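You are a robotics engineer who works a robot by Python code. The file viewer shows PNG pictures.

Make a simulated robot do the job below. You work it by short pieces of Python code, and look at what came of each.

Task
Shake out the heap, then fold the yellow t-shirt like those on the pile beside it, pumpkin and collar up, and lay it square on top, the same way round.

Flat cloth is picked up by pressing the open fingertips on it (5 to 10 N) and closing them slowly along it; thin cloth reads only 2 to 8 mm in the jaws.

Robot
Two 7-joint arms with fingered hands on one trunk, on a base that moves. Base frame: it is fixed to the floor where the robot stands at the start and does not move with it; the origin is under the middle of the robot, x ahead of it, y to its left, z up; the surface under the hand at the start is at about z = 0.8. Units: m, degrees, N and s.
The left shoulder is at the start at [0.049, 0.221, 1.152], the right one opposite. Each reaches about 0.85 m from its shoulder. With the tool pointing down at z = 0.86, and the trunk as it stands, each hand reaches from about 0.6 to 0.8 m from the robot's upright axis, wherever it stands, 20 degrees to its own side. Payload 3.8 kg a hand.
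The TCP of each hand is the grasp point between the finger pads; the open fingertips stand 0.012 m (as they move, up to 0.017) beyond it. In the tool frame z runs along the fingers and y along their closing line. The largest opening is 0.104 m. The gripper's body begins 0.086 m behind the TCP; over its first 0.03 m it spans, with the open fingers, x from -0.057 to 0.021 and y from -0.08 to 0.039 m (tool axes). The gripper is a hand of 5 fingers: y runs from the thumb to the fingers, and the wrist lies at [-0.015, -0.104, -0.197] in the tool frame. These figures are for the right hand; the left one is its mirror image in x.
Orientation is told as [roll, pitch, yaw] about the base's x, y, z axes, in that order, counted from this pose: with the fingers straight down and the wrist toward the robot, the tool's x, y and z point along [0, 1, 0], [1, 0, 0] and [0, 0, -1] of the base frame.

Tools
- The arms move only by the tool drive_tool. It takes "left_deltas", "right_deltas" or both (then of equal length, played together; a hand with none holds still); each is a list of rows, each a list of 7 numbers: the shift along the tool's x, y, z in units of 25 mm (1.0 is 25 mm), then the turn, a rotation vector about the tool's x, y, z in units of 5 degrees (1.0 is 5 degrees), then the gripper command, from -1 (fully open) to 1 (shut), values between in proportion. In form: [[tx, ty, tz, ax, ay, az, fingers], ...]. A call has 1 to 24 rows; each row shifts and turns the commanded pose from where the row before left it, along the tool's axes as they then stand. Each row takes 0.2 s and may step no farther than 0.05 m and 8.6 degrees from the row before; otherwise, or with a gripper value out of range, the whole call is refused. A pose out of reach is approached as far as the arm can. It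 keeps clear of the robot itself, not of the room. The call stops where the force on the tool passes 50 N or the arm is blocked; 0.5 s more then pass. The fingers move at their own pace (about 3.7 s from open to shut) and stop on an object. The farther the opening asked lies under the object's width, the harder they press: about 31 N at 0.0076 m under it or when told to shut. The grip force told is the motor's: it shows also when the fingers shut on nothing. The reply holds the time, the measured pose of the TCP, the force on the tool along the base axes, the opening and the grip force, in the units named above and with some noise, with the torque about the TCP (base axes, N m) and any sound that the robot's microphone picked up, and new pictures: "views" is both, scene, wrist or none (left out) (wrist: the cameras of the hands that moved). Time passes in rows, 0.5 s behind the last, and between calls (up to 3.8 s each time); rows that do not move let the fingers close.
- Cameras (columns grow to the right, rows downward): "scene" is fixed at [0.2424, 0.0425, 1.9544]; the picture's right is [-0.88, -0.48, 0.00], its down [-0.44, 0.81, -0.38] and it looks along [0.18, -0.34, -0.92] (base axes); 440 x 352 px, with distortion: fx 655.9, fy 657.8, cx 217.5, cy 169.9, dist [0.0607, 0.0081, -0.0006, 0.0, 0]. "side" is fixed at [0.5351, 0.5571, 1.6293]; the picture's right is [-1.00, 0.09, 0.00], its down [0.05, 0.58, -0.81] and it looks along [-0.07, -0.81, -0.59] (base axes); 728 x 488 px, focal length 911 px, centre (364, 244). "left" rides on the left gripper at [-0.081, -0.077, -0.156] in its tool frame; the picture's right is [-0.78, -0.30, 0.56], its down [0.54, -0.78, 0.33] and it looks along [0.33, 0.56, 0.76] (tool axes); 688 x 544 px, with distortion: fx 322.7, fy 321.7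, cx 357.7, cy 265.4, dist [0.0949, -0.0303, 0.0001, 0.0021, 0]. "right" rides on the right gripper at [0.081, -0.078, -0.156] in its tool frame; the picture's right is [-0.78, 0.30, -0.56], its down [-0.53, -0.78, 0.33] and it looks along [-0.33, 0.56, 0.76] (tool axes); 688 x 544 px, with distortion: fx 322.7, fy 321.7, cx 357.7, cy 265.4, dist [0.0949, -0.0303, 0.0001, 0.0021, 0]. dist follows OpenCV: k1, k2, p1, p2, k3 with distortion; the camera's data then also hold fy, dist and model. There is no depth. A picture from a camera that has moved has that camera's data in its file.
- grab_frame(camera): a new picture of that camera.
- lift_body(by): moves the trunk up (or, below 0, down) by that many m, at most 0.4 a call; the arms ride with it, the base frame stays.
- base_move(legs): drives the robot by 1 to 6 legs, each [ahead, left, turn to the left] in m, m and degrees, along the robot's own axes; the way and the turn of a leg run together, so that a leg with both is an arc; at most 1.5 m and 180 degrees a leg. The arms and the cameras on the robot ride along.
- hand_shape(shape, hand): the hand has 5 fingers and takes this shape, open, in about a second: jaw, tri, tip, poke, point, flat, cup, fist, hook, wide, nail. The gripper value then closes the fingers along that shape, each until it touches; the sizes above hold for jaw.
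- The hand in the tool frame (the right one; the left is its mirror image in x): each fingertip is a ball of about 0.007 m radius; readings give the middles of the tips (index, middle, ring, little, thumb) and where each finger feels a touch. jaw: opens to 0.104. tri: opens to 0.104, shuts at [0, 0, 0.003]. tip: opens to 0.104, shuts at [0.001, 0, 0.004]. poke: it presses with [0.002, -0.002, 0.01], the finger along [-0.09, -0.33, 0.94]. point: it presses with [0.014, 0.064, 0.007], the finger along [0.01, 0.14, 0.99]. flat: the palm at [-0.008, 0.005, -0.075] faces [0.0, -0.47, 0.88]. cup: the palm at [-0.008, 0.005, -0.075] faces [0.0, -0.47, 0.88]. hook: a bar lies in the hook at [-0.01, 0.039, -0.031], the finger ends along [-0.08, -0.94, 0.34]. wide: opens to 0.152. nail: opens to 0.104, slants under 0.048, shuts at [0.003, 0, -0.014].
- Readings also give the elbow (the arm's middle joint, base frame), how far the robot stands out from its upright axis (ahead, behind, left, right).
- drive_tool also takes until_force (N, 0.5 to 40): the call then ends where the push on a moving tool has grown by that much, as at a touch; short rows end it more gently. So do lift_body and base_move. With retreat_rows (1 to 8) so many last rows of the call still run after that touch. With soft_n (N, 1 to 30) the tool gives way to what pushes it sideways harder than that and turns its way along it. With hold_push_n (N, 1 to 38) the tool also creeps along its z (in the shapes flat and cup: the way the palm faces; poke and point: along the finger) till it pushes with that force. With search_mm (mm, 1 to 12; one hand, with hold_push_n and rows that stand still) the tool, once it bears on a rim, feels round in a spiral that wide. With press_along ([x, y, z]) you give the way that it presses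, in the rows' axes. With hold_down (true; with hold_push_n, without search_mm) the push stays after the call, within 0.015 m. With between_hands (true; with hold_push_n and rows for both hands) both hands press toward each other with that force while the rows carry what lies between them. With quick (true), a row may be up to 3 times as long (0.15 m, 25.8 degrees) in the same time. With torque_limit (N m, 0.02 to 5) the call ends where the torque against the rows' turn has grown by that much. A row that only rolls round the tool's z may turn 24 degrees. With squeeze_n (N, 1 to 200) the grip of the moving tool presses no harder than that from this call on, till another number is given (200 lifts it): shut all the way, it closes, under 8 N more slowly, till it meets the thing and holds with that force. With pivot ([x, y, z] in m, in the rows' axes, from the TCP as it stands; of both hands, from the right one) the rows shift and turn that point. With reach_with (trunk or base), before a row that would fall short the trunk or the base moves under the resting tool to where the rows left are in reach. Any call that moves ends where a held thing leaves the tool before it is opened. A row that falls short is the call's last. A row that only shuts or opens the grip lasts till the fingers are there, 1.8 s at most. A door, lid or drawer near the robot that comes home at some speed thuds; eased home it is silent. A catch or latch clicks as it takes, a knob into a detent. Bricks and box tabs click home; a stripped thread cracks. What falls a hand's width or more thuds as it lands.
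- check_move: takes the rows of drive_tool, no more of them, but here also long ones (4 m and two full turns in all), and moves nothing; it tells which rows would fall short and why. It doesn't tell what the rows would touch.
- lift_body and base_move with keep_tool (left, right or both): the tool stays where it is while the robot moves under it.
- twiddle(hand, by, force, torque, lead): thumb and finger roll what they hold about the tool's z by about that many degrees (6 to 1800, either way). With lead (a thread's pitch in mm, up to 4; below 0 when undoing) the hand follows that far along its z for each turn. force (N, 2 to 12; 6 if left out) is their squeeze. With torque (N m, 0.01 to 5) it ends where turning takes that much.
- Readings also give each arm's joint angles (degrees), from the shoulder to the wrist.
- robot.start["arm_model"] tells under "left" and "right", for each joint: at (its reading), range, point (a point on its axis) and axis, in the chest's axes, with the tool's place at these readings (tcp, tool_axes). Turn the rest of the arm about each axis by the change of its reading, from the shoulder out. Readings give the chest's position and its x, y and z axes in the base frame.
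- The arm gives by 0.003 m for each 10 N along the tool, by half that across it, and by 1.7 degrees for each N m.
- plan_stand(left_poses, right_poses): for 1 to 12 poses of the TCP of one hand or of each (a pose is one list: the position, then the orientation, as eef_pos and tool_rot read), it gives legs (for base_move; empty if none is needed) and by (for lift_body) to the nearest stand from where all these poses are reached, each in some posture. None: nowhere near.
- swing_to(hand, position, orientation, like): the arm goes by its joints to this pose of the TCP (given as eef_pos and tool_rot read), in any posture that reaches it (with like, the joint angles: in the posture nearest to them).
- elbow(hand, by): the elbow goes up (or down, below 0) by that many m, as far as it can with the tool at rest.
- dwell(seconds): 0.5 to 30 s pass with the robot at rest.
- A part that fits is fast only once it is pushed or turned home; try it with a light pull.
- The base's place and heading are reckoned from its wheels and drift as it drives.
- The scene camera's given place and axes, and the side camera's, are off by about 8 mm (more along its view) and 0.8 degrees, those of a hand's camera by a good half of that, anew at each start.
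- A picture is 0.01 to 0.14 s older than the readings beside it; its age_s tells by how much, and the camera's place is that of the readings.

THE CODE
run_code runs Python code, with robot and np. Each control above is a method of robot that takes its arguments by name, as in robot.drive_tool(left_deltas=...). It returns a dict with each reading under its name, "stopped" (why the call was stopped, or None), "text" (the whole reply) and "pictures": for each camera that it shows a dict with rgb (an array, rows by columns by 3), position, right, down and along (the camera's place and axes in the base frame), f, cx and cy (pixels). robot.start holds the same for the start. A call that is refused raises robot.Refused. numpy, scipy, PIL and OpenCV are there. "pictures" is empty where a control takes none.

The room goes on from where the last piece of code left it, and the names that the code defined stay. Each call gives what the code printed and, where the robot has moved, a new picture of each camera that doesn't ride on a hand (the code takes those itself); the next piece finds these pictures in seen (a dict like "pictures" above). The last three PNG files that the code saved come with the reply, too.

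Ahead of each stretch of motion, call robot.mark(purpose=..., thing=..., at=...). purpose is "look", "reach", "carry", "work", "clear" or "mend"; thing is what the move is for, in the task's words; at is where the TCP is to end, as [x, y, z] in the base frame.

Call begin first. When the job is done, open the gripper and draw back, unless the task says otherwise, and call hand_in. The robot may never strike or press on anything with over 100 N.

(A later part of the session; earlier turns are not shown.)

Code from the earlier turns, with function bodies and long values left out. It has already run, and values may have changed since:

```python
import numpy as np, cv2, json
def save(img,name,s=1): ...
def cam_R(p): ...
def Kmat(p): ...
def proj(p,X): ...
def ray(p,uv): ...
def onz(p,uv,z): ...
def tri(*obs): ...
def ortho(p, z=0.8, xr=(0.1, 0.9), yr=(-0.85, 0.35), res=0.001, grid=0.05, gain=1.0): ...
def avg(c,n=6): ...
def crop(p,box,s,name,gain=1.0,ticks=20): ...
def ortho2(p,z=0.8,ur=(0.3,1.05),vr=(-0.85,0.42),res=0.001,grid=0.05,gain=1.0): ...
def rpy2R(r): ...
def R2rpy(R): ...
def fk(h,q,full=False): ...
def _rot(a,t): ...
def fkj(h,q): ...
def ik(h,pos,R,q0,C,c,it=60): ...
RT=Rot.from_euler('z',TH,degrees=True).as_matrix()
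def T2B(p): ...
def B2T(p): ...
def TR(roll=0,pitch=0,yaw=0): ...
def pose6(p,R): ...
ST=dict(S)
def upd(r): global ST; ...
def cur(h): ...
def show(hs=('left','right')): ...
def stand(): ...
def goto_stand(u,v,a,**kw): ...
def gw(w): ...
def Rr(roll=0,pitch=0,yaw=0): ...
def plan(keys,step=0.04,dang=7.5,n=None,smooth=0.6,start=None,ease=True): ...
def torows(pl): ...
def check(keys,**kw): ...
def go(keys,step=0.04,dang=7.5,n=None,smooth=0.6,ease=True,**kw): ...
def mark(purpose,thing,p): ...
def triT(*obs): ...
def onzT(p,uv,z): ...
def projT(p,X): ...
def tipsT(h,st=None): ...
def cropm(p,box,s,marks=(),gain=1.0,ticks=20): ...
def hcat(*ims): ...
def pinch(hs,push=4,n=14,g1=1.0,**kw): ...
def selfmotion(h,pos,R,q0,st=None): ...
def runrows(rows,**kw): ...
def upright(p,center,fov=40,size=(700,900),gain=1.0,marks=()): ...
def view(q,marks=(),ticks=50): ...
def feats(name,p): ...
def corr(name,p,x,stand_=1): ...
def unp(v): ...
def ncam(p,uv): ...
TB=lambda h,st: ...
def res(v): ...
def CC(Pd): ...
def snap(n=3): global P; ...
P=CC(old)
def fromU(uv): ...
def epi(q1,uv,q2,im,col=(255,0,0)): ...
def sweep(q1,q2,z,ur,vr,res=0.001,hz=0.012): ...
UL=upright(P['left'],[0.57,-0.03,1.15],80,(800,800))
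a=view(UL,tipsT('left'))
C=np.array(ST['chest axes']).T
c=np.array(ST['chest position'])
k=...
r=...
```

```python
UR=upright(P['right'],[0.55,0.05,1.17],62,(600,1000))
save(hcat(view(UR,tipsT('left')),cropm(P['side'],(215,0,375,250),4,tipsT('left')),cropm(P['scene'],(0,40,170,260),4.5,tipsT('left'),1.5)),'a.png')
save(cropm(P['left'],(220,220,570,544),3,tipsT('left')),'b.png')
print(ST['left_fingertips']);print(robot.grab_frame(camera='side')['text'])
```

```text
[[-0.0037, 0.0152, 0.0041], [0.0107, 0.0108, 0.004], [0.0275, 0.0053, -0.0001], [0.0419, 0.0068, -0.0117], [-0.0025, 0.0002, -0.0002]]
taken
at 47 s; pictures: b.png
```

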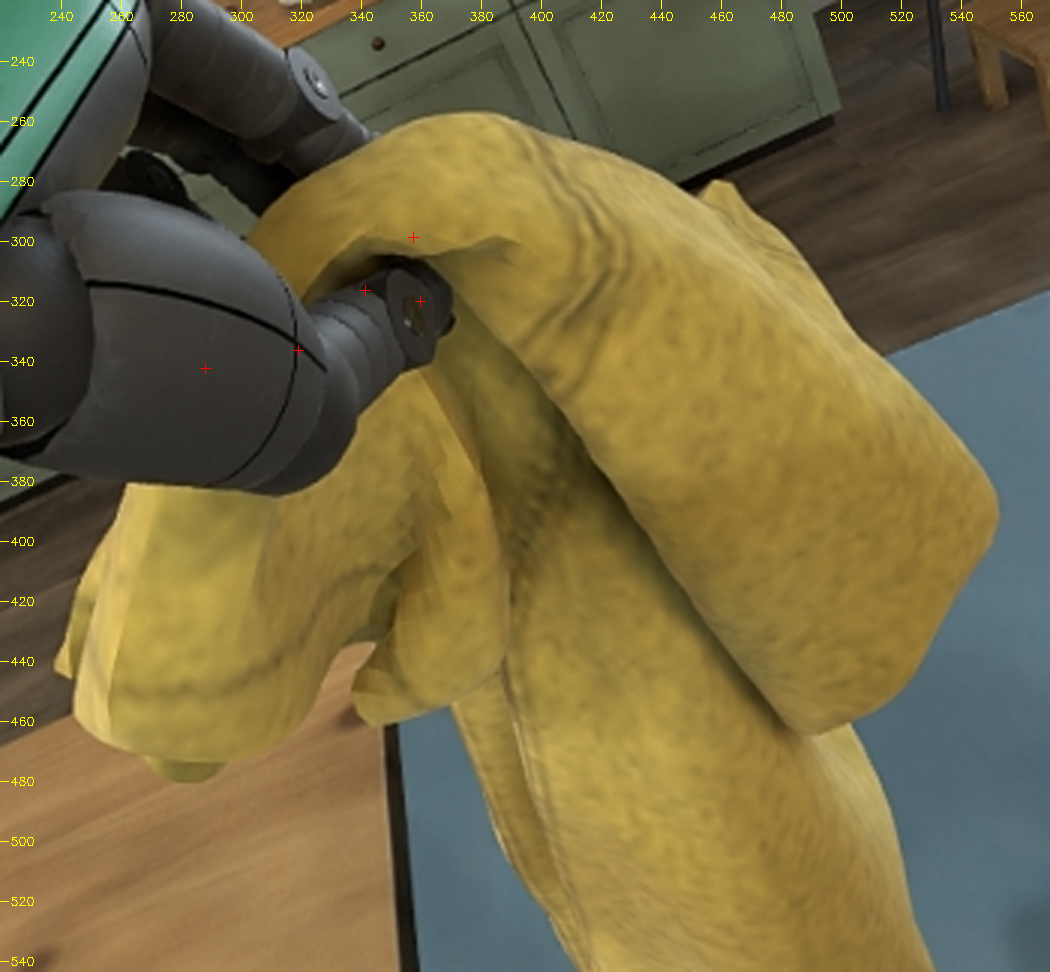

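View /workdir/runs/start0/a.png

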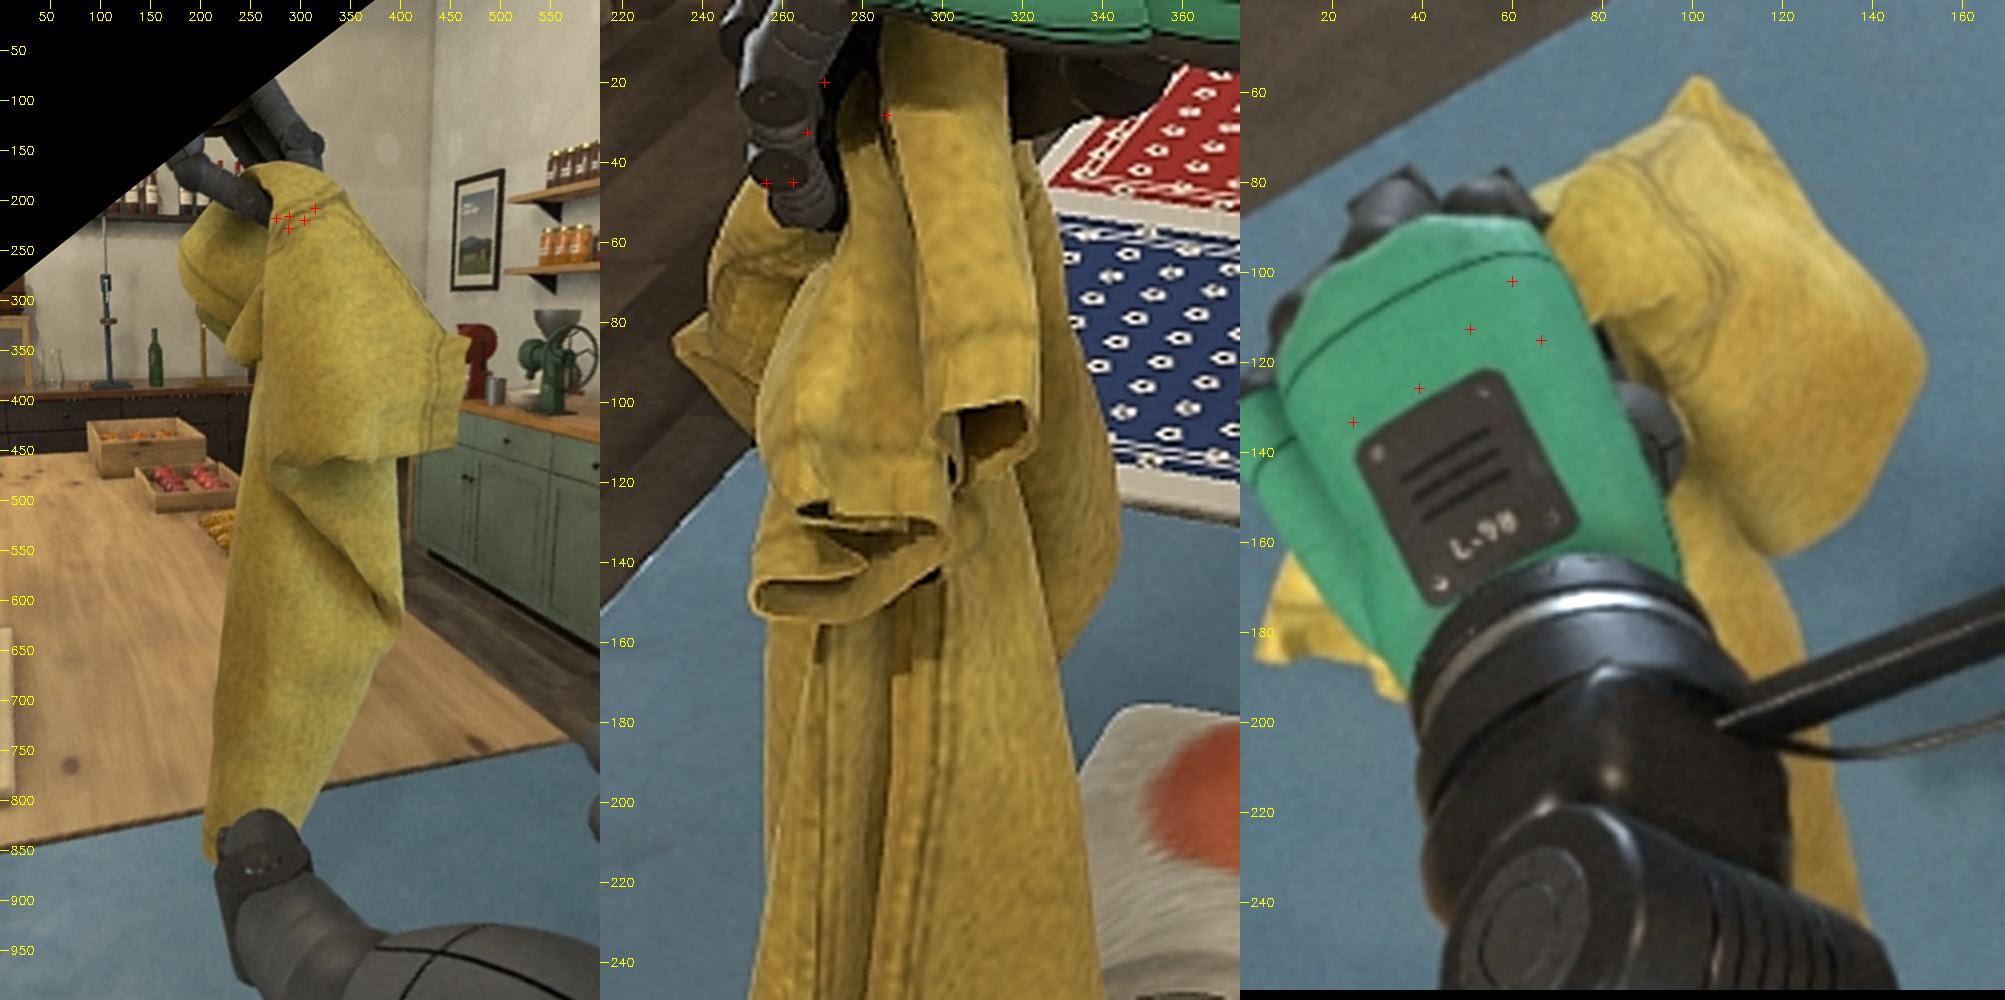

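```python
print(triT((P['side'],(297,402)),(P['scene'],(135,250))))
kl=[([0.56,0.20,1.31],Rr(-10,-25,-45),1),([0.57,0.30,1.26],Rr(-5,-20,-75),1),([0.575,0.27,1.19],Rr(0,-15,-78),1),([0.58,0.17,1.10],Rr(0,-8,-78),1),([0.585,0.04,0.99],Rr(0,0,-78),1),([0.59,-0.07,0.89],Rr(0,5,-75),1),([0.59,-0.125,0.835],Rr(0,8,-72),1)]
kr=[([0.48,-0.28,1.17],Rr(74,0,0),gw(0.07)),([0.48,-0.29,1.15],Rr(66,0,0)),([0.48,-0.30,1.13],Rr(58,0,0)),([0.49,-0.31,1.11],Rr(50,0,0)),([0.50,-0.32,1.09],Rr(42,0,0)),([0.51,-0.32,1.07],Rr(35,0,0)),([0.52,-0.32,1.05],Rr(30,0,0))]
check({'left':kl,'right':kr},step=0.04)
def simarm(h,keys,q0=None,st=None,step=0.04,verbose=True,start=None):
    st=st or ST;C=np.array(st['chest axes']).T;c=np.array(st['chest position']);q=np.array(q0 if q0 is not None else st[h+'_joint angles'],float)
    pos,Rs,gs=plan({h:keys},step=step,start=start)[h];worst=0
    for p_,R_ in zip(pos,Rs):
        q,e,ps=ik(h,T2B(p_),RT@R_,q,C,c);worst=max(worst,e)
    if verbose: print(h,'worst',round(worst,4),'q',q.round(),'elbow',B2T(ps[3]).round(2))
    return q,worst
simarm('left',kl);simarm('right',kr)
```

```text
(array([0.5399, 0.0626, 0.876 ]), array([0.0213, 0.0213]))
26 rows; every row is in reach
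left fingertips at the last pose, as now bent (base frame): [[0.478, -0.371, 0.827], [0.493, -0.369, 0.829], [0.51, -0.366, 0.834], [0.524, -0.371, 0.845], [0.482, -0.357, 0.834]]
right fingertips at the last pose, as now bent (base frame): [[0.379, -0.519, 1.05], [0.374, -0.532, 1.042], [0.367, -0.548, 1.037], [0.361, -0.565, 1.041], [0.3, -0.489, 1.048]]
left worst 0.0004 q [ 85.  -8. -88.  44.  89. -56. -23.] elbow [0.36 0.19 1.09]
right worst 0.0005 q [-50.  86.  69. 106. 109. -59.  20.] elbow [ 0.1  -0.47  1.15]
at 47 s; pictures: scene, side
```

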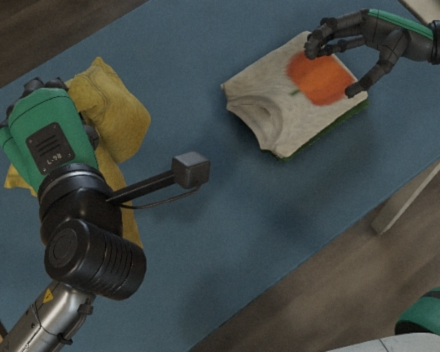

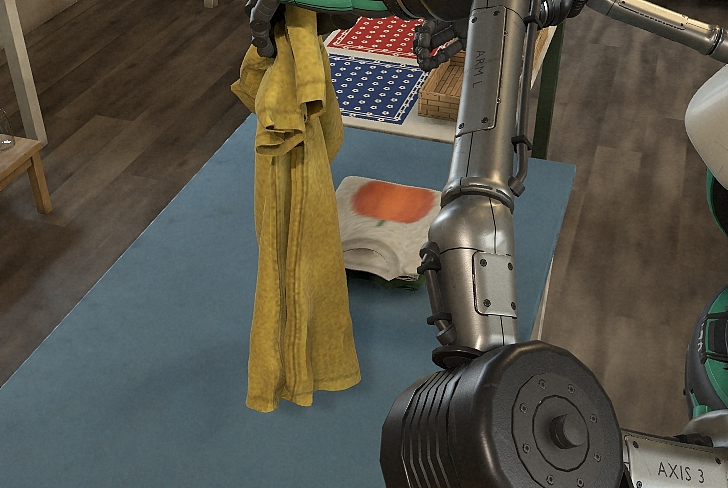

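```python
mark('mend','yellow t-shirt (both sleeves caught, lay it down)',[0.59,-0.125,0.835])
r=go({'left':[([0.56,0.19,1.315],Rr(-10,-25,-42),1),([0.57,0.28,1.26],Rr(-5,-20,-75),1)]},step=0.03,dang=6);show(['left'])
snap(1)
UR=upright(P['right'],[0.55,0.28,1.03],50,(600,900));save(hcat(view(UR),P['left']['rgb']),'a.png')
```

```text
t 50.0 stopped None
left T [0.5694 0.2813 1.2603] rpy [ -5.  -19.7 -74.8] F [-0.8  0.2 -0.2] w 0.0036 gf 30.7 q [108.1, 45.5, -54.5, 58.3, 124.5, -98.4, -41.9] elb [0.3  0.46 1.21]
at 50 s; pictures: scene, side, a.png
```

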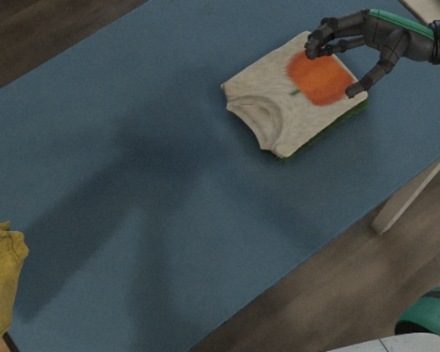

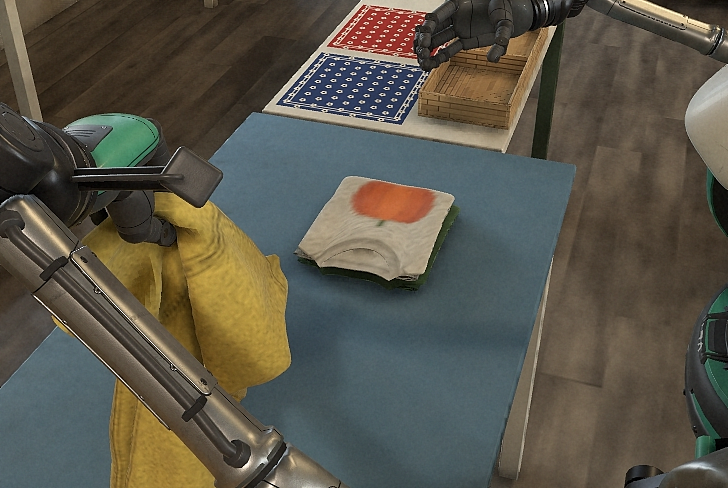

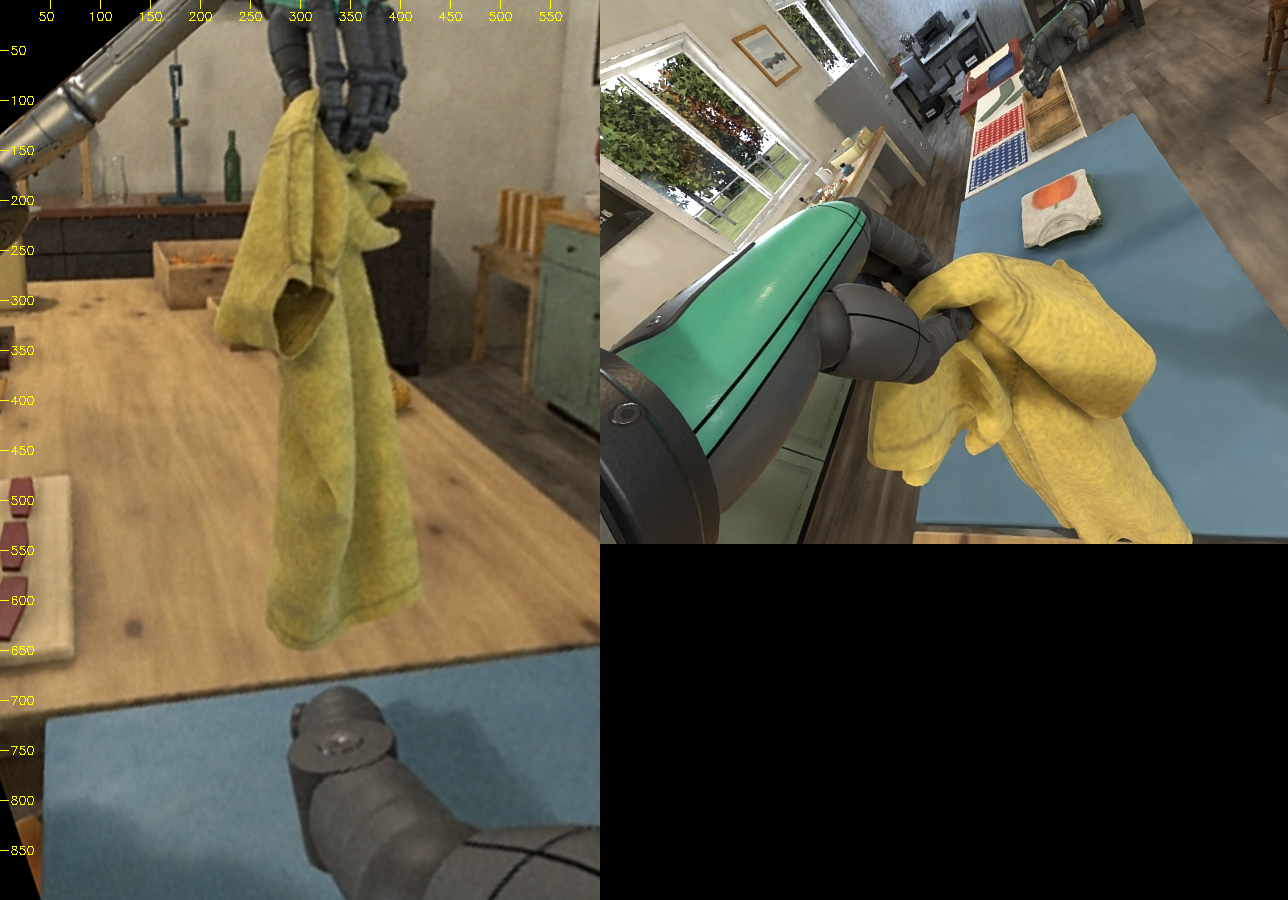

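```python
kl=[([0.575,0.27,1.19],Rr(0,-15,-78),1),([0.58,0.18,1.10],Rr(0,-8,-78),1),([0.585,0.055,0.99],Rr(0,0,-78),1),([0.59,-0.055,0.89],Rr(0,5,-75),1),([0.59,-0.11,0.835],Rr(0,8,-72),1)]
r=go({'left':kl},step=0.04);show(['left'])
snap(2)
save(hcat(ortho2(P['scene'],z=0.81,ur=(0.3,0.85),vr=(-0.3,0.38),gain=1.5),ortho2(P['right'],z=0.81,ur=(0.3,0.85),vr=(-0.3,0.38))),'a.png');save(P['left']['rgb'],'b.png',1.5)
```

```text
t 56.2 stopped None
left T [ 0.5887 -0.1111  0.836 ] rpy [  0.    8.1 -72.2] F [ 0.1 -0.  -0.1] w 0.0014 gf 30.5 q [83.6, -4.7, -85.8, 49.0, 86.4, -57.6, -22.1] elb [0.36 0.21 1.08]
at 56 s; pictures: scene, side, a.png, b.png
```

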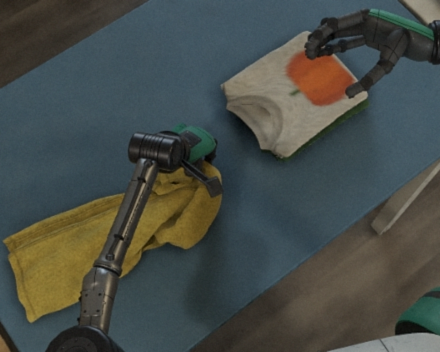

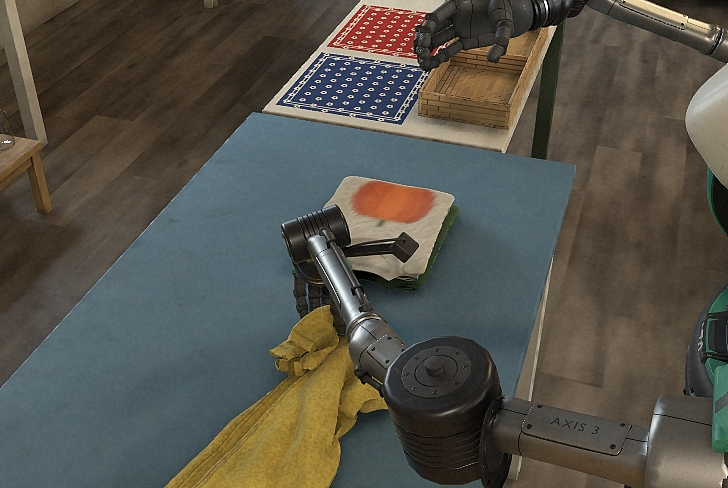

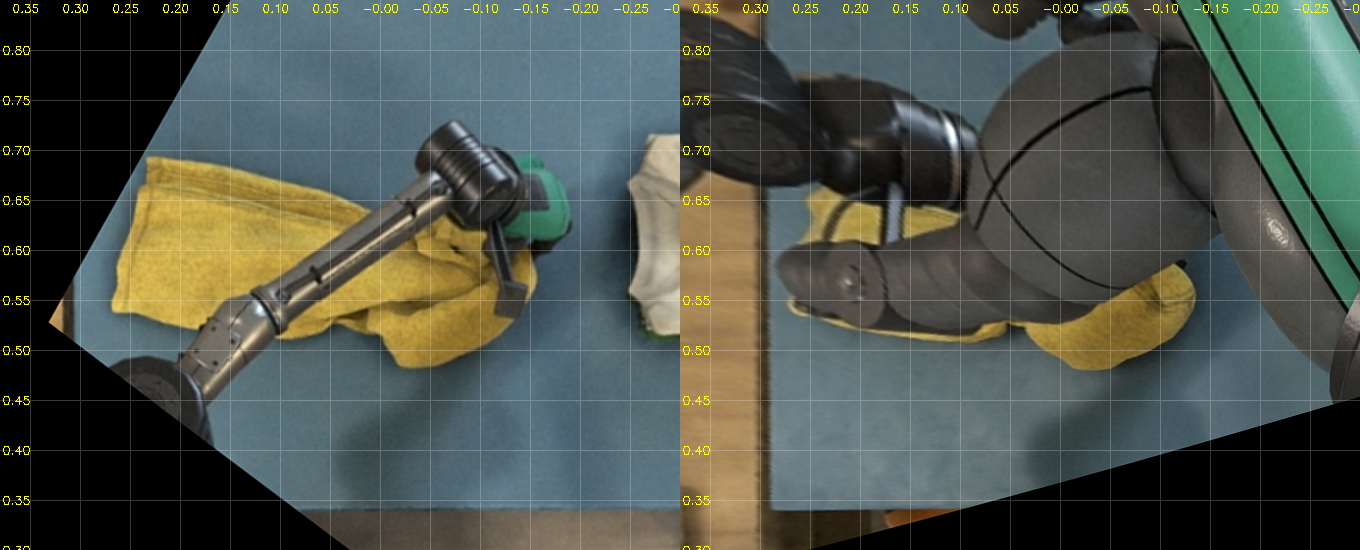

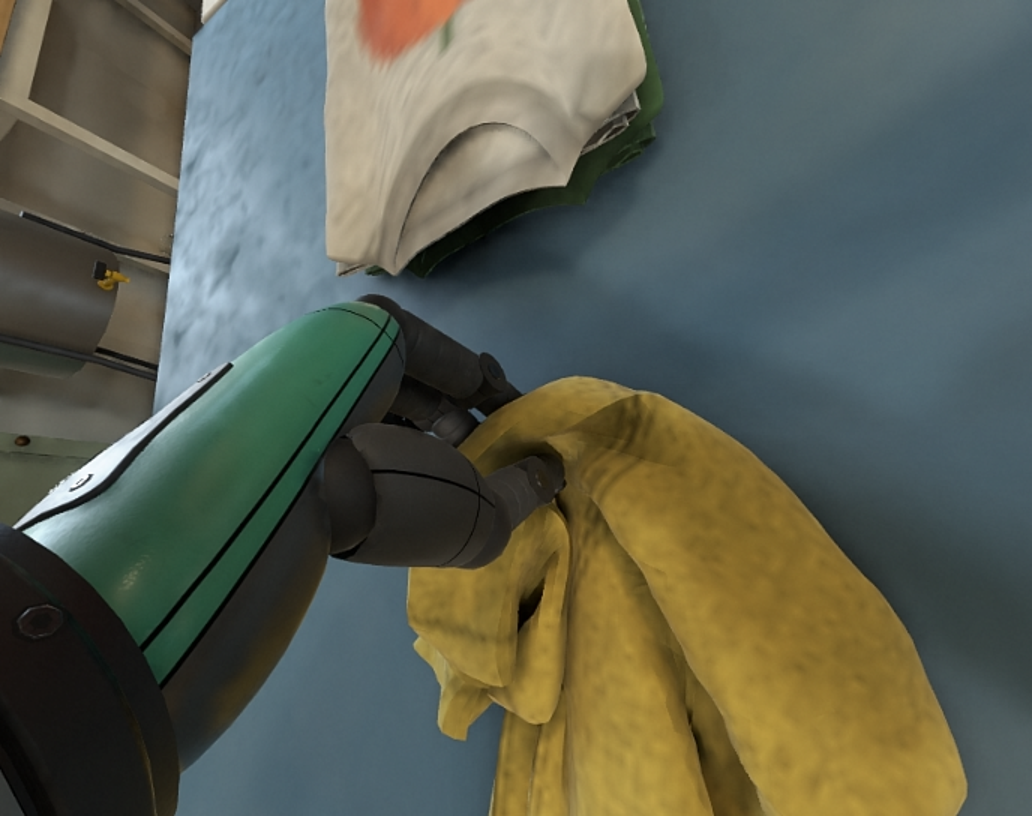

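```python
mark('clear','yellow t-shirt',[0.55,0.20,0.98])
r=go({'left':[([0.589,-0.113,0.838],None,gw(0.035)),([0.589,-0.116,0.842],None,gw(0.045))]},n=5,smooth=0)
r=go({'left':[([0.589,-0.12,0.90],Rr(0,5,-65),gw(0.05)),([0.57,0.0,0.98],Rr(0,0,-35),gw(0.05)),([0.55,0.22,0.98],Rr(0,0,0),gw(0.05))]});show(['left'])
C=np.array(ST['chest axes']).T;c=np.array(ST['chest position'])
for q0 in ([60,60,-40,100,100,-50,20],[70,50,-60,100,110,-50,40]):
    q,e,ps=ik('right',T2B([0.54,-0.20,0.98]),RT@Rr(0,0,0),q0,C,c,200);print(q.round(),e,B2T(ps[3]))
qr=q
snap(3)
save(hcat(ortho2(P['scene'],z=0.81,ur=(0.4,0.8),vr=(-0.25,0.33),res=0.0005,gain=1.5)),'a.png');save(P['left']['rgb'],'b.png',1.5)
```

```text
t 61.4 stopped None
left T [0.5491 0.2199 0.9809] rpy [-0.2 -0.1  0.2] F [-0.2  0.   0.1] w 0.0492 gf 0.1 q [99.6, 60.0, -87.2, 119.8, 60.4, -75.0, 63.3] elb [0.25 0.5  1.16]
[ 69.  69. -54. 122.  58. -79.  50.] 0.0004625469970716015 [ 0.20714954 -0.44130795  1.10517668]
[ 85.  71. -72. 122.  61. -74.  52.] 4.814177022884542e-06 [ 0.20472972 -0.44586814  1.13412305]
at 61 s; pictures: scene, side, a.png, b.png
```

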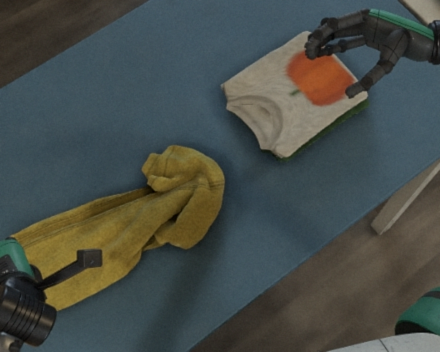

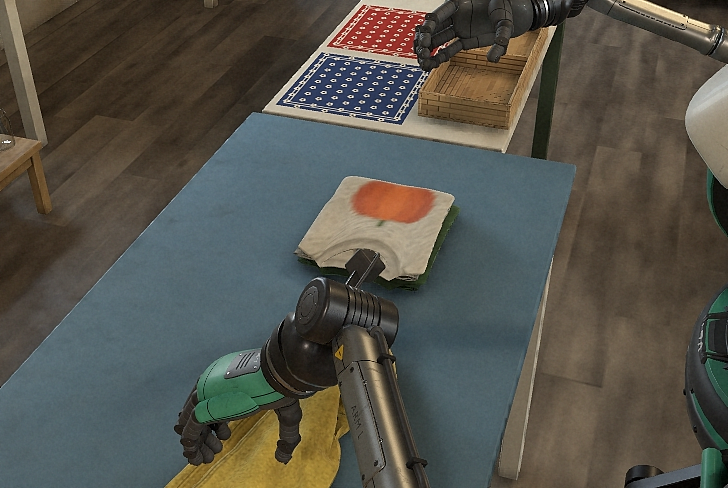

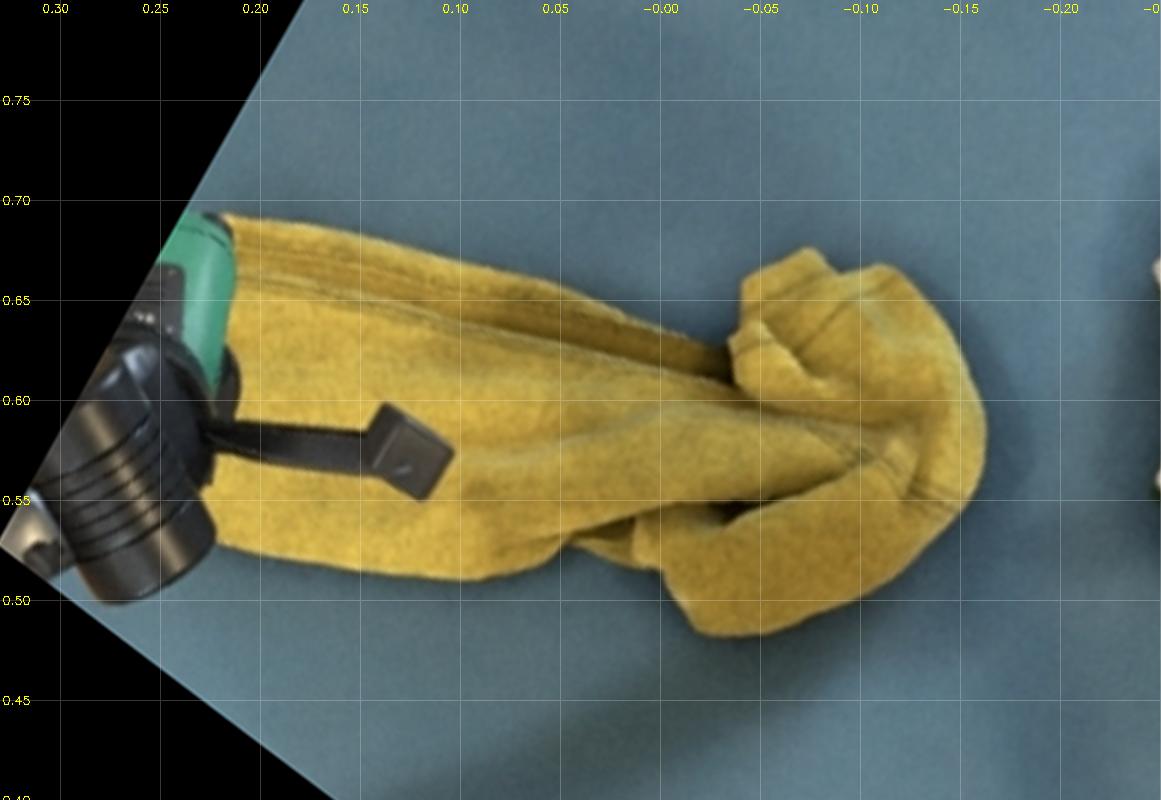

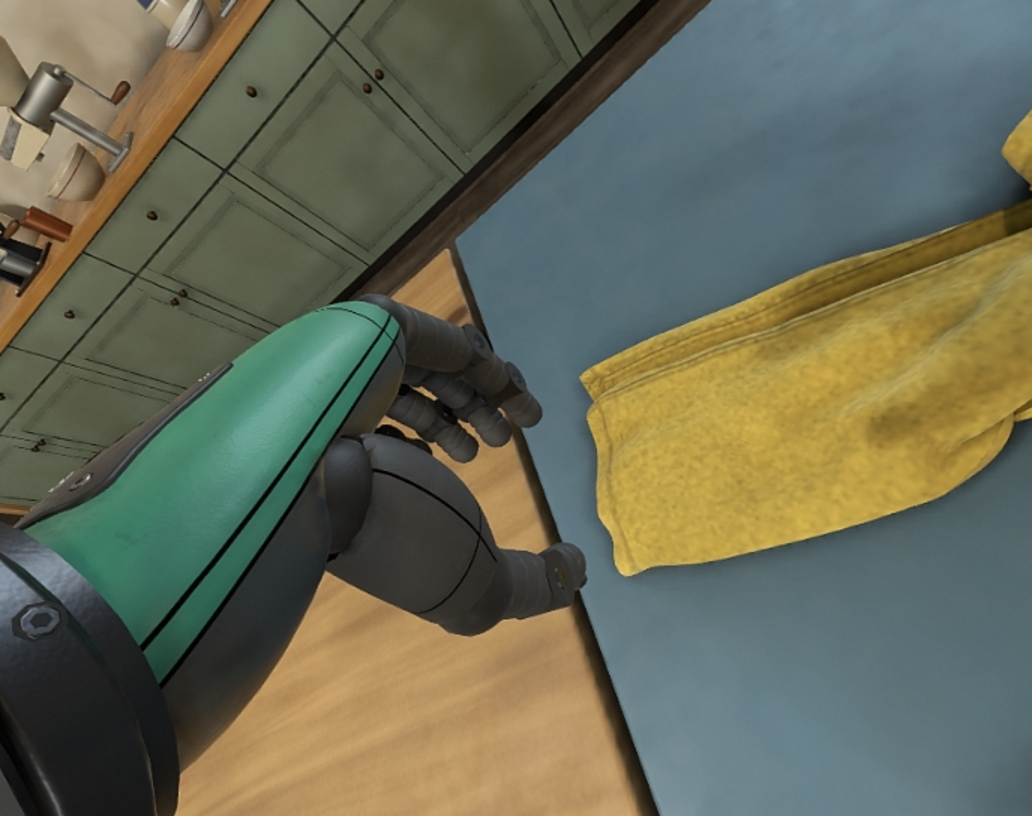

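```python
tp=[0.60,-0.16,0.97];tR=Rr(0,0,10)
q,e,ps=ik('right',T2B(tp),RT@tR,[70,50,-60,100,110,-50,40],C,c,200);print(q.round(),e)
mark('reach','yellow t-shirt, upper sleeve',tp)
r=upd(robot.swing_to(hand='right',position=[float(x) for x in T2B(tp)],orientation=[float(x) for x in R2rpy(RT@tR)],like=[float(x) for x in q]));show()
Pprev=P;snap(3)
save(P['right']['rgb'],'a.png',1.5)
save(hcat(ortho2(P['right'],z=0.83,ur=(0.45,0.72),vr=(-0.2,0.1),res=0.0004),ortho2(Pprev['scene'],z=0.83,ur=(0.45,0.72),vr=(-0.2,0.1),res=0.0004,gain=1.5)),'b.png')
```

```text
[ 87.  59. -74. 107.  63. -69.  41.] 0.0003169365646052873
t 65.7 stopped None
left T [0.5492 0.22   0.9809] rpy [-0.2 -0.1  0.2] F [-0.3  0.1 -0.2] w 0.0492 gf 0.0 q [99.7, 60.0, -87.2, 119.8, 60.4, -75.1, 63.3] elb [0.25 0.5  1.16]
right T [ 0.6002 -0.16    0.9704] rpy [ 0.2  0.2 10. ] F [-0.3 -0.  -0.1] w 0.07 gf 0.0 q [84.3, 58.5, -71.1, 107.2, 62.7, -69.8, 39.8] elb [ 0.26 -0.41  1.12]
at 66 s; pictures: scene, side, a.png, b.png
```

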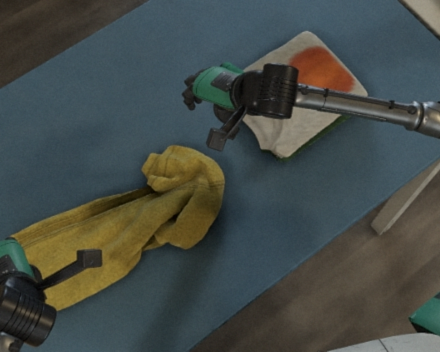

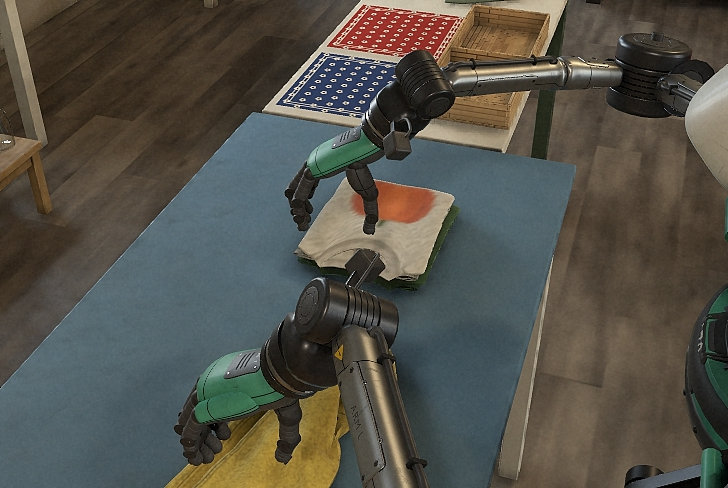

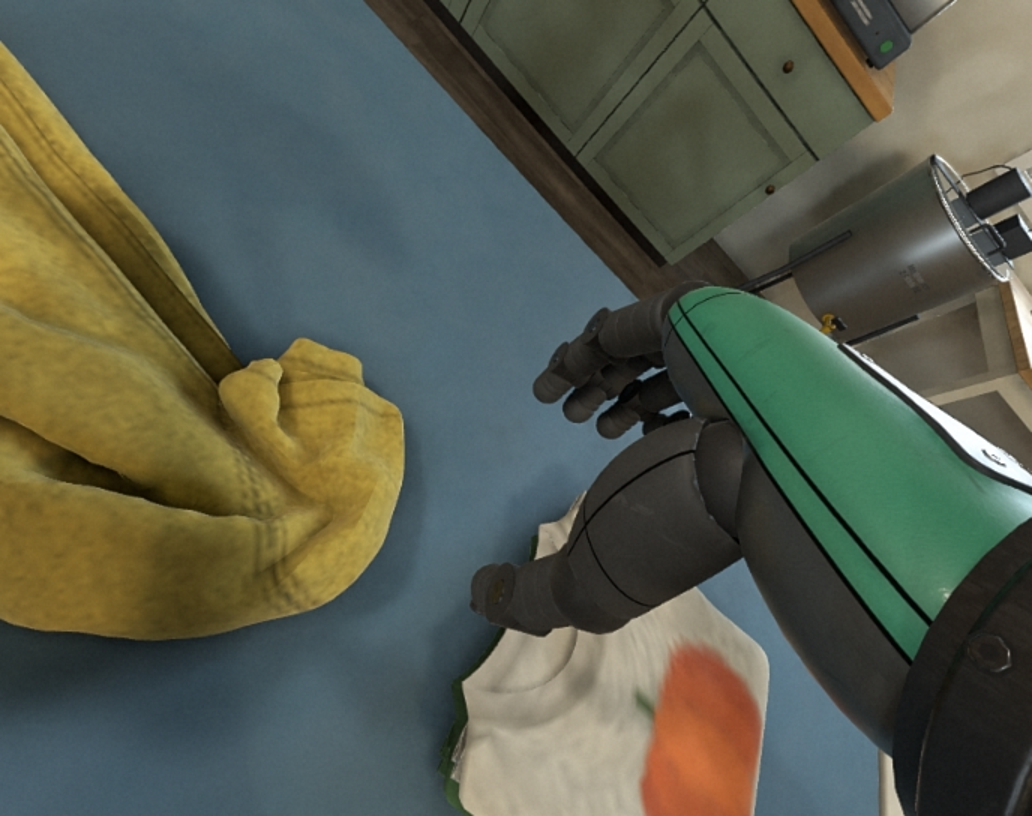

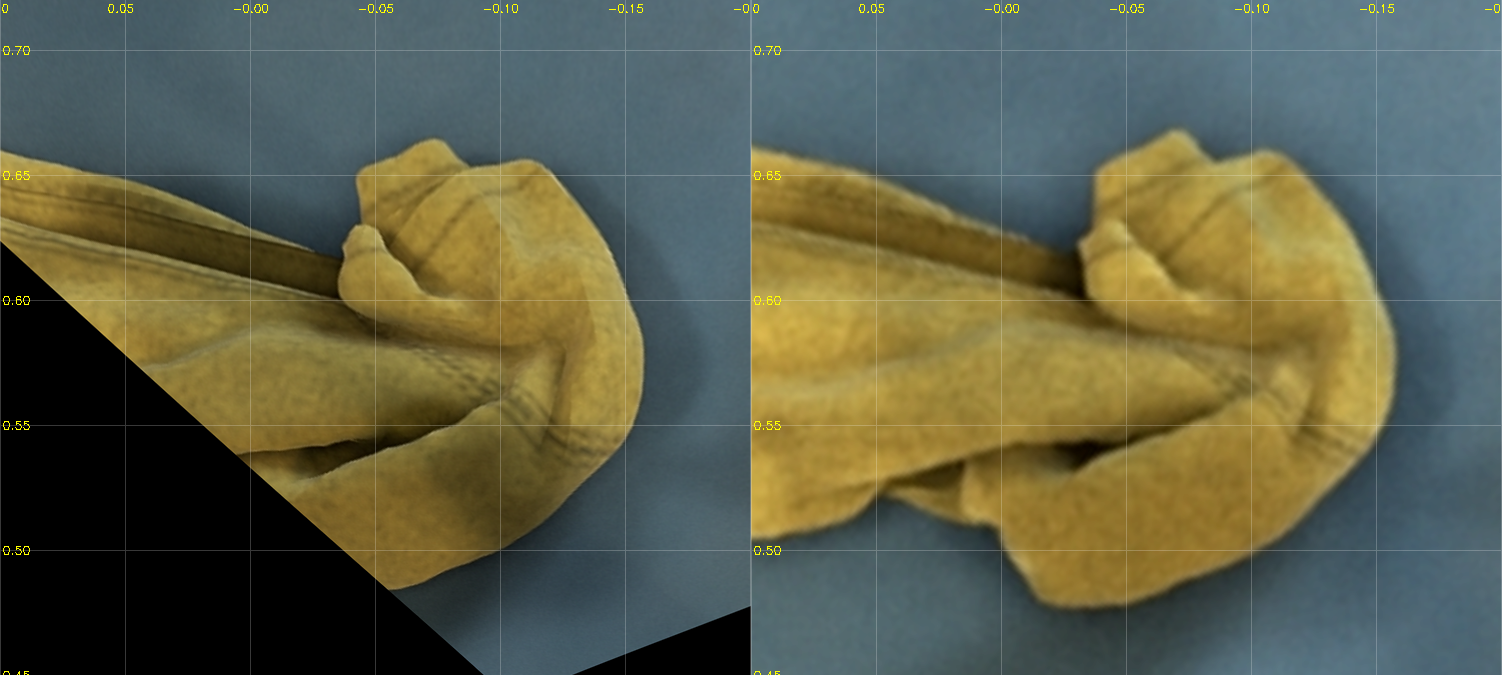

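```python
def o2(p,z,ur,vr,res,gain=1.0,grid=0.05): return ortho2(p,z,ur,vr,res,grid,gain)
def heightmap(pa,pb,ur,vr,zs,res=0.001,win=15):
    sc=[]
    for z in zs:
        im=[]
        for p in (pa,pb):
            g=cv2.cvtColor(ortho2(p,z,ur,vr,res,0),cv2.COLOR_RGB2GRAY).astype(np.float32); g=cv2.GaussianBlur(g,(0,0),1.0); g=g-cv2.GaussianBlur(g,(0,0),5); im.append(g)
        B=lambda x: cv2.GaussianBlur(x,(0,0),win/2.5)
        sc.append(B(im[0]*im[1])/np.sqrt(B(im[0]**2)*B(im[1]**2)+1e-3))
    sc=np.array(sc); return np.array(zs)[sc.argmax(0)],sc.max(0)
def showh(H,Sc,img,ur,vr,res=0.001,s=3,stepm=0.015,thr=0.5):
    im=cv2.resize(img,None,fx=s,fy=s,interpolation=cv2.INTER_CUBIC);k=int(stepm/res)
    for i in range(k//2,H.shape[0],k):
        for j in range(k//2,H.shape[1],k):
            if Sc[i,j]>thr: cv2.putText(im,'%d'%round((H[i,j]-0.8)*1000),(j*s-9,i*s+4),0,0.42,(0,0,255),1)
    for v in np.arange(np.ceil(vr[0]*20)/20,vr[1],0.05): cv2.putText(im,'|%.2f'%v,(int((vr[1]-v)/res*s)-1,12),0,0.45,(255,255,0),1)
    for u in np.arange(np.ceil(ur[0]*20)/20,ur[1],0.05): cv2.putText(im,'_%.2f'%u,(0,int((ur[1]-u)/res*s)),0,0.45,(255,255,0),1)
    return im
ur,vr=(0.46,0.70),(-0.19,0.05)
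H,Sc=heightmap(P['right'],P['scene'],ur,vr,np.arange(0.795,0.88,0.002))
save(showh(H,Sc,ortho2(P['right'],0.84,ur,vr,0.001,0),ur,vr,s=4,stepm=0.012),'a.png')
for yaw in [-40,-55,-70]:
    simarm('right',[([0.605,-0.135,0.90],Rr(0,0,yaw)),([0.605,-0.135,0.83],None)])
```

```text
right worst 0.0004 q [ 75.  39. -81.  96.  35. -91.  98.] elbow [ 0.31 -0.34  1.06]
right worst 0.0004 q [  75.   33.  -81.   90.   37. -100.  109.] elbow [ 0.33 -0.31  1.06]
right worst 0.0004 q [  75.   28.  -79.   83.   39. -107.  119.] elbow [ 0.34 -0.29  1.05]
at 66 s; pictures: a.png
```

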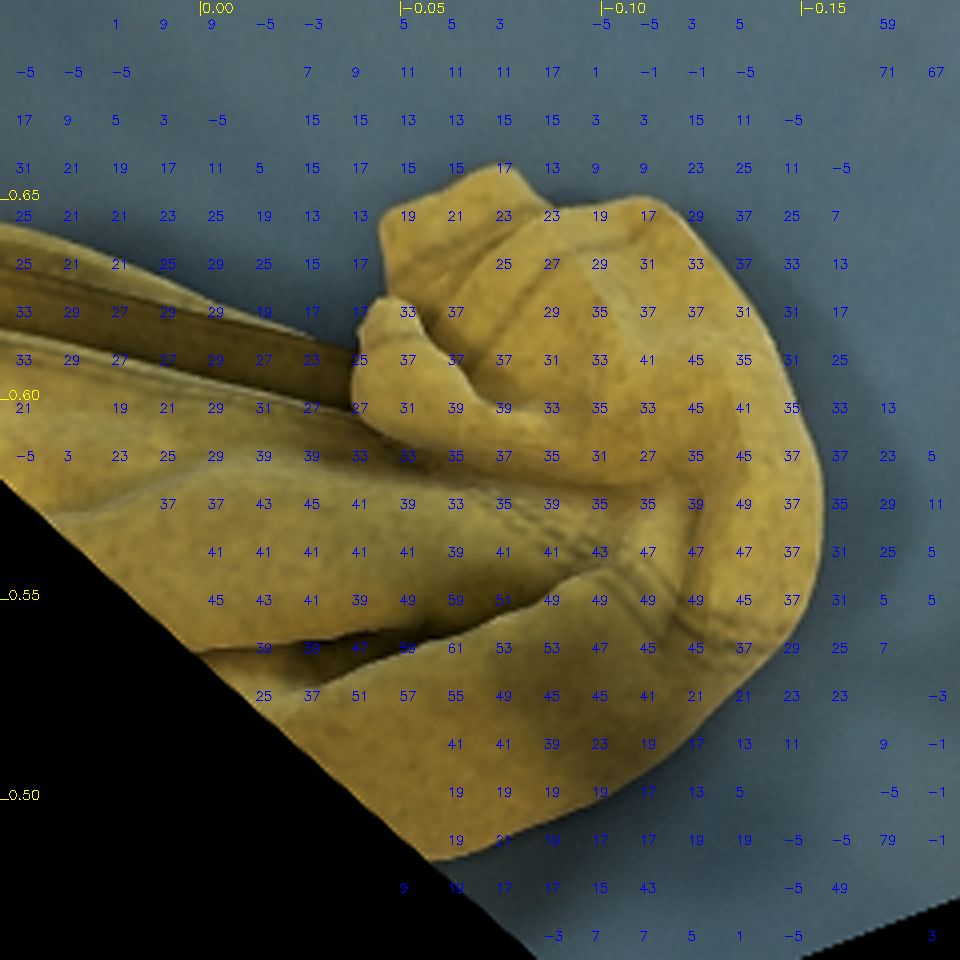

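```python
mark('reach','yellow t-shirt, upper sleeve',[0.598,-0.135,0.842])
k={'right':[([0.598,-0.14,0.91],Rr(0,0,-55),gw(0.05)),([0.598,-0.135,0.875],Rr(0,0,-70),gw(0.05)),([0.598,-0.135,0.842],None)],
   'left':[([0.54,0.25,0.98],Rr(-50,0,0),gw(0.06)),([0.54,0.26,0.98],Rr(-62,0,0)),([0.54,0.26,0.98],Rr(-68,0,0))]}
r=check(k,step=0.03)
if 'every row' in r['text']:
    r=go(k,step=0.03);show()
    Pprev=P;snap(2)
    save(hcat(cropm(P['right'],(220,180,520,480),3,tipsT('right')),cropm(P['side'],(250,260,420,430),5,tipsT('right'))),'a.png')
```

```text
13 rows; every row is in reach
left fingertips at the last pose, as now bent (base frame): [[0.625, -0.008, 0.984], [0.628, -0.003, 0.969], [0.632, 0.006, 0.955], [0.641, 0.021, 0.946], [0.568, 0.022, 0.979]]
right fingertips at the last pose, as now bent (base frame): [[0.49, -0.414, 0.838], [0.473, -0.414, 0.838], [0.456, -0.412, 0.842], [0.442, -0.413, 0.855], [0.49, -0.33, 0.838]]
t 69.2 stopped None
left T [0.5399 0.2598 0.9809] rpy [-67.6   0.3  -0.2] F [-1.3  0.2  1.6] w 0.0588 gf 0.0 q [68.8, 84.1, -77.4, 107.9, 160.9, -26.0, -10.2] elb [0.14 0.55 1.13]
right T [ 0.5982 -0.1352  0.8421] rpy [  0.2  -0.1 -69.7] F [-0.2 -0.1  0.1] w 0.0496 gf 0.1 q [74.8, 29.1, -77.4, 85.8, 38.1, -109.4, 119.2] elb [ 0.34 -0.29  1.05]
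at 69 s; pictures: scene, side, a.png
```

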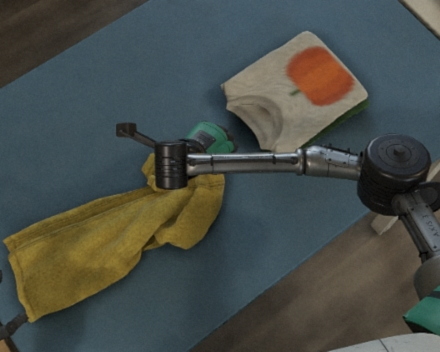

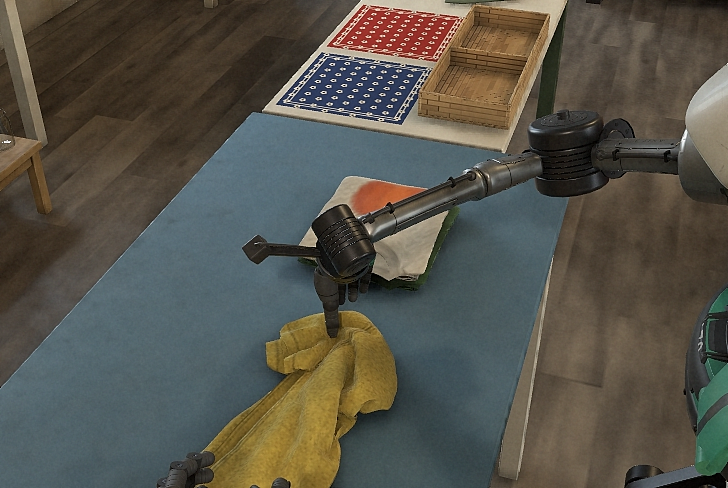

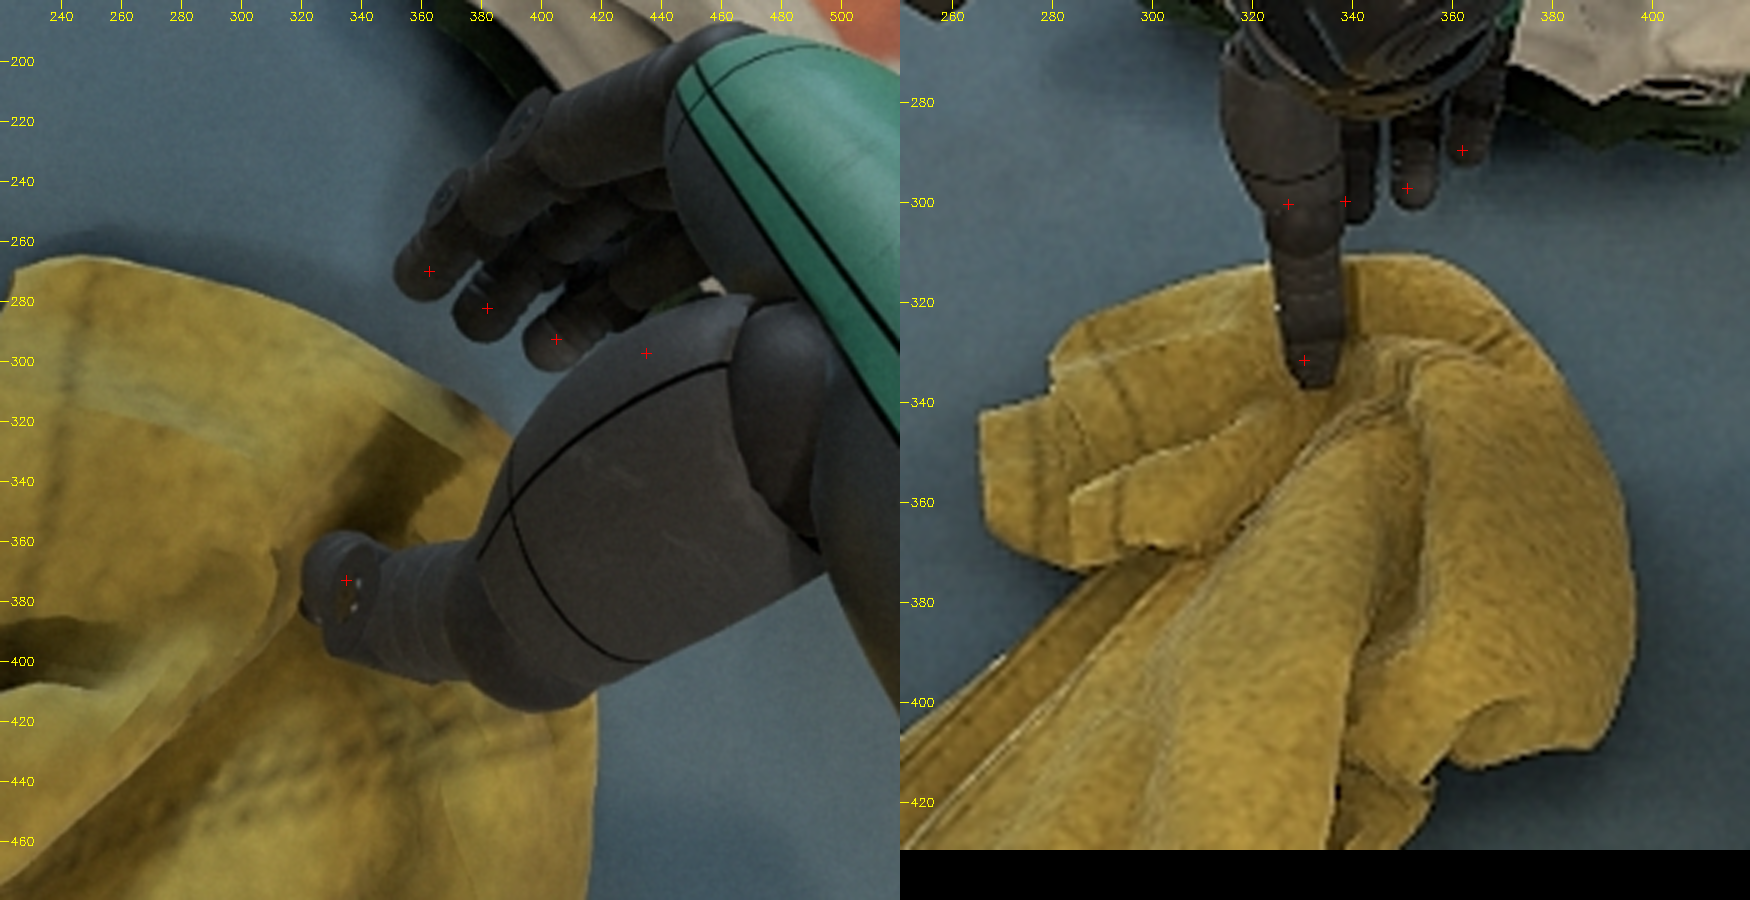

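```python
r=pinch(['right'],0,n=8);show(['right']);print(ST['right_fingertips'])
mark('work','yellow t-shirt (shake out)',[0.58,-0.02,1.33])
r=go({'right':[([0.598,-0.125,0.89],Rr(0,0,-65)),([0.595,-0.095,0.96],Rr(0,-3,-48))]},step=0.03);show(['right'])
snap(1)
save(hcat(cropm(P['right'],(150,180,520,544),2.5,tipsT('right')),cropm(P['side'],(220,180,440,440),3.5,tipsT('right'))),'a.png')
```

```text
| left_mean force: [-1.06, 0.6, 1.52] | right_mean force: [-0.1, -0.18, 0.22] | stopped in row 9 (right hand): the held thing left the tool; the commanded pose is now the measured one
STOPPED stopped in row 9 (right hand): the held thing left the tool; the commanded pose is now the measured one
t 73.2 stopped stopped in row 9 (right hand): the held thing left the tool; the commanded pose is now the measured one
right T [ 0.5982 -0.1353  0.8422] rpy [  0.2  -0.1 -69.7] F [-0.1 -0.3  0.2] w 0.0004 gf 0.1 q [74.8, 29.1, -77.4, 85.8, 38.1, -109.4, 119.2] elb [ 0.34 -0.29  1.05]
[[0.0074, 0.0031, 0.002], [-0.0106, 0.0064, 0.0033], [-0.0286, 0.0042, 0.0014], [-0.0426, 0.0062, -0.0123], [-0.0006, 0.0149, -0.007]]
t 75.0 stopped None
right T [ 0.5946 -0.0946  0.9595] rpy [  0.   -2.9 -48. ] F [ 0.   0.1 -0.1] w 0.0 gf 3.3 q [85.3, 30.8, -75.1, 98.3, 40.9, -112.5, 102.1] elb [ 0.35 -0.3   1.1 ]
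at 75 s; pictures: scene, side, a.png
```

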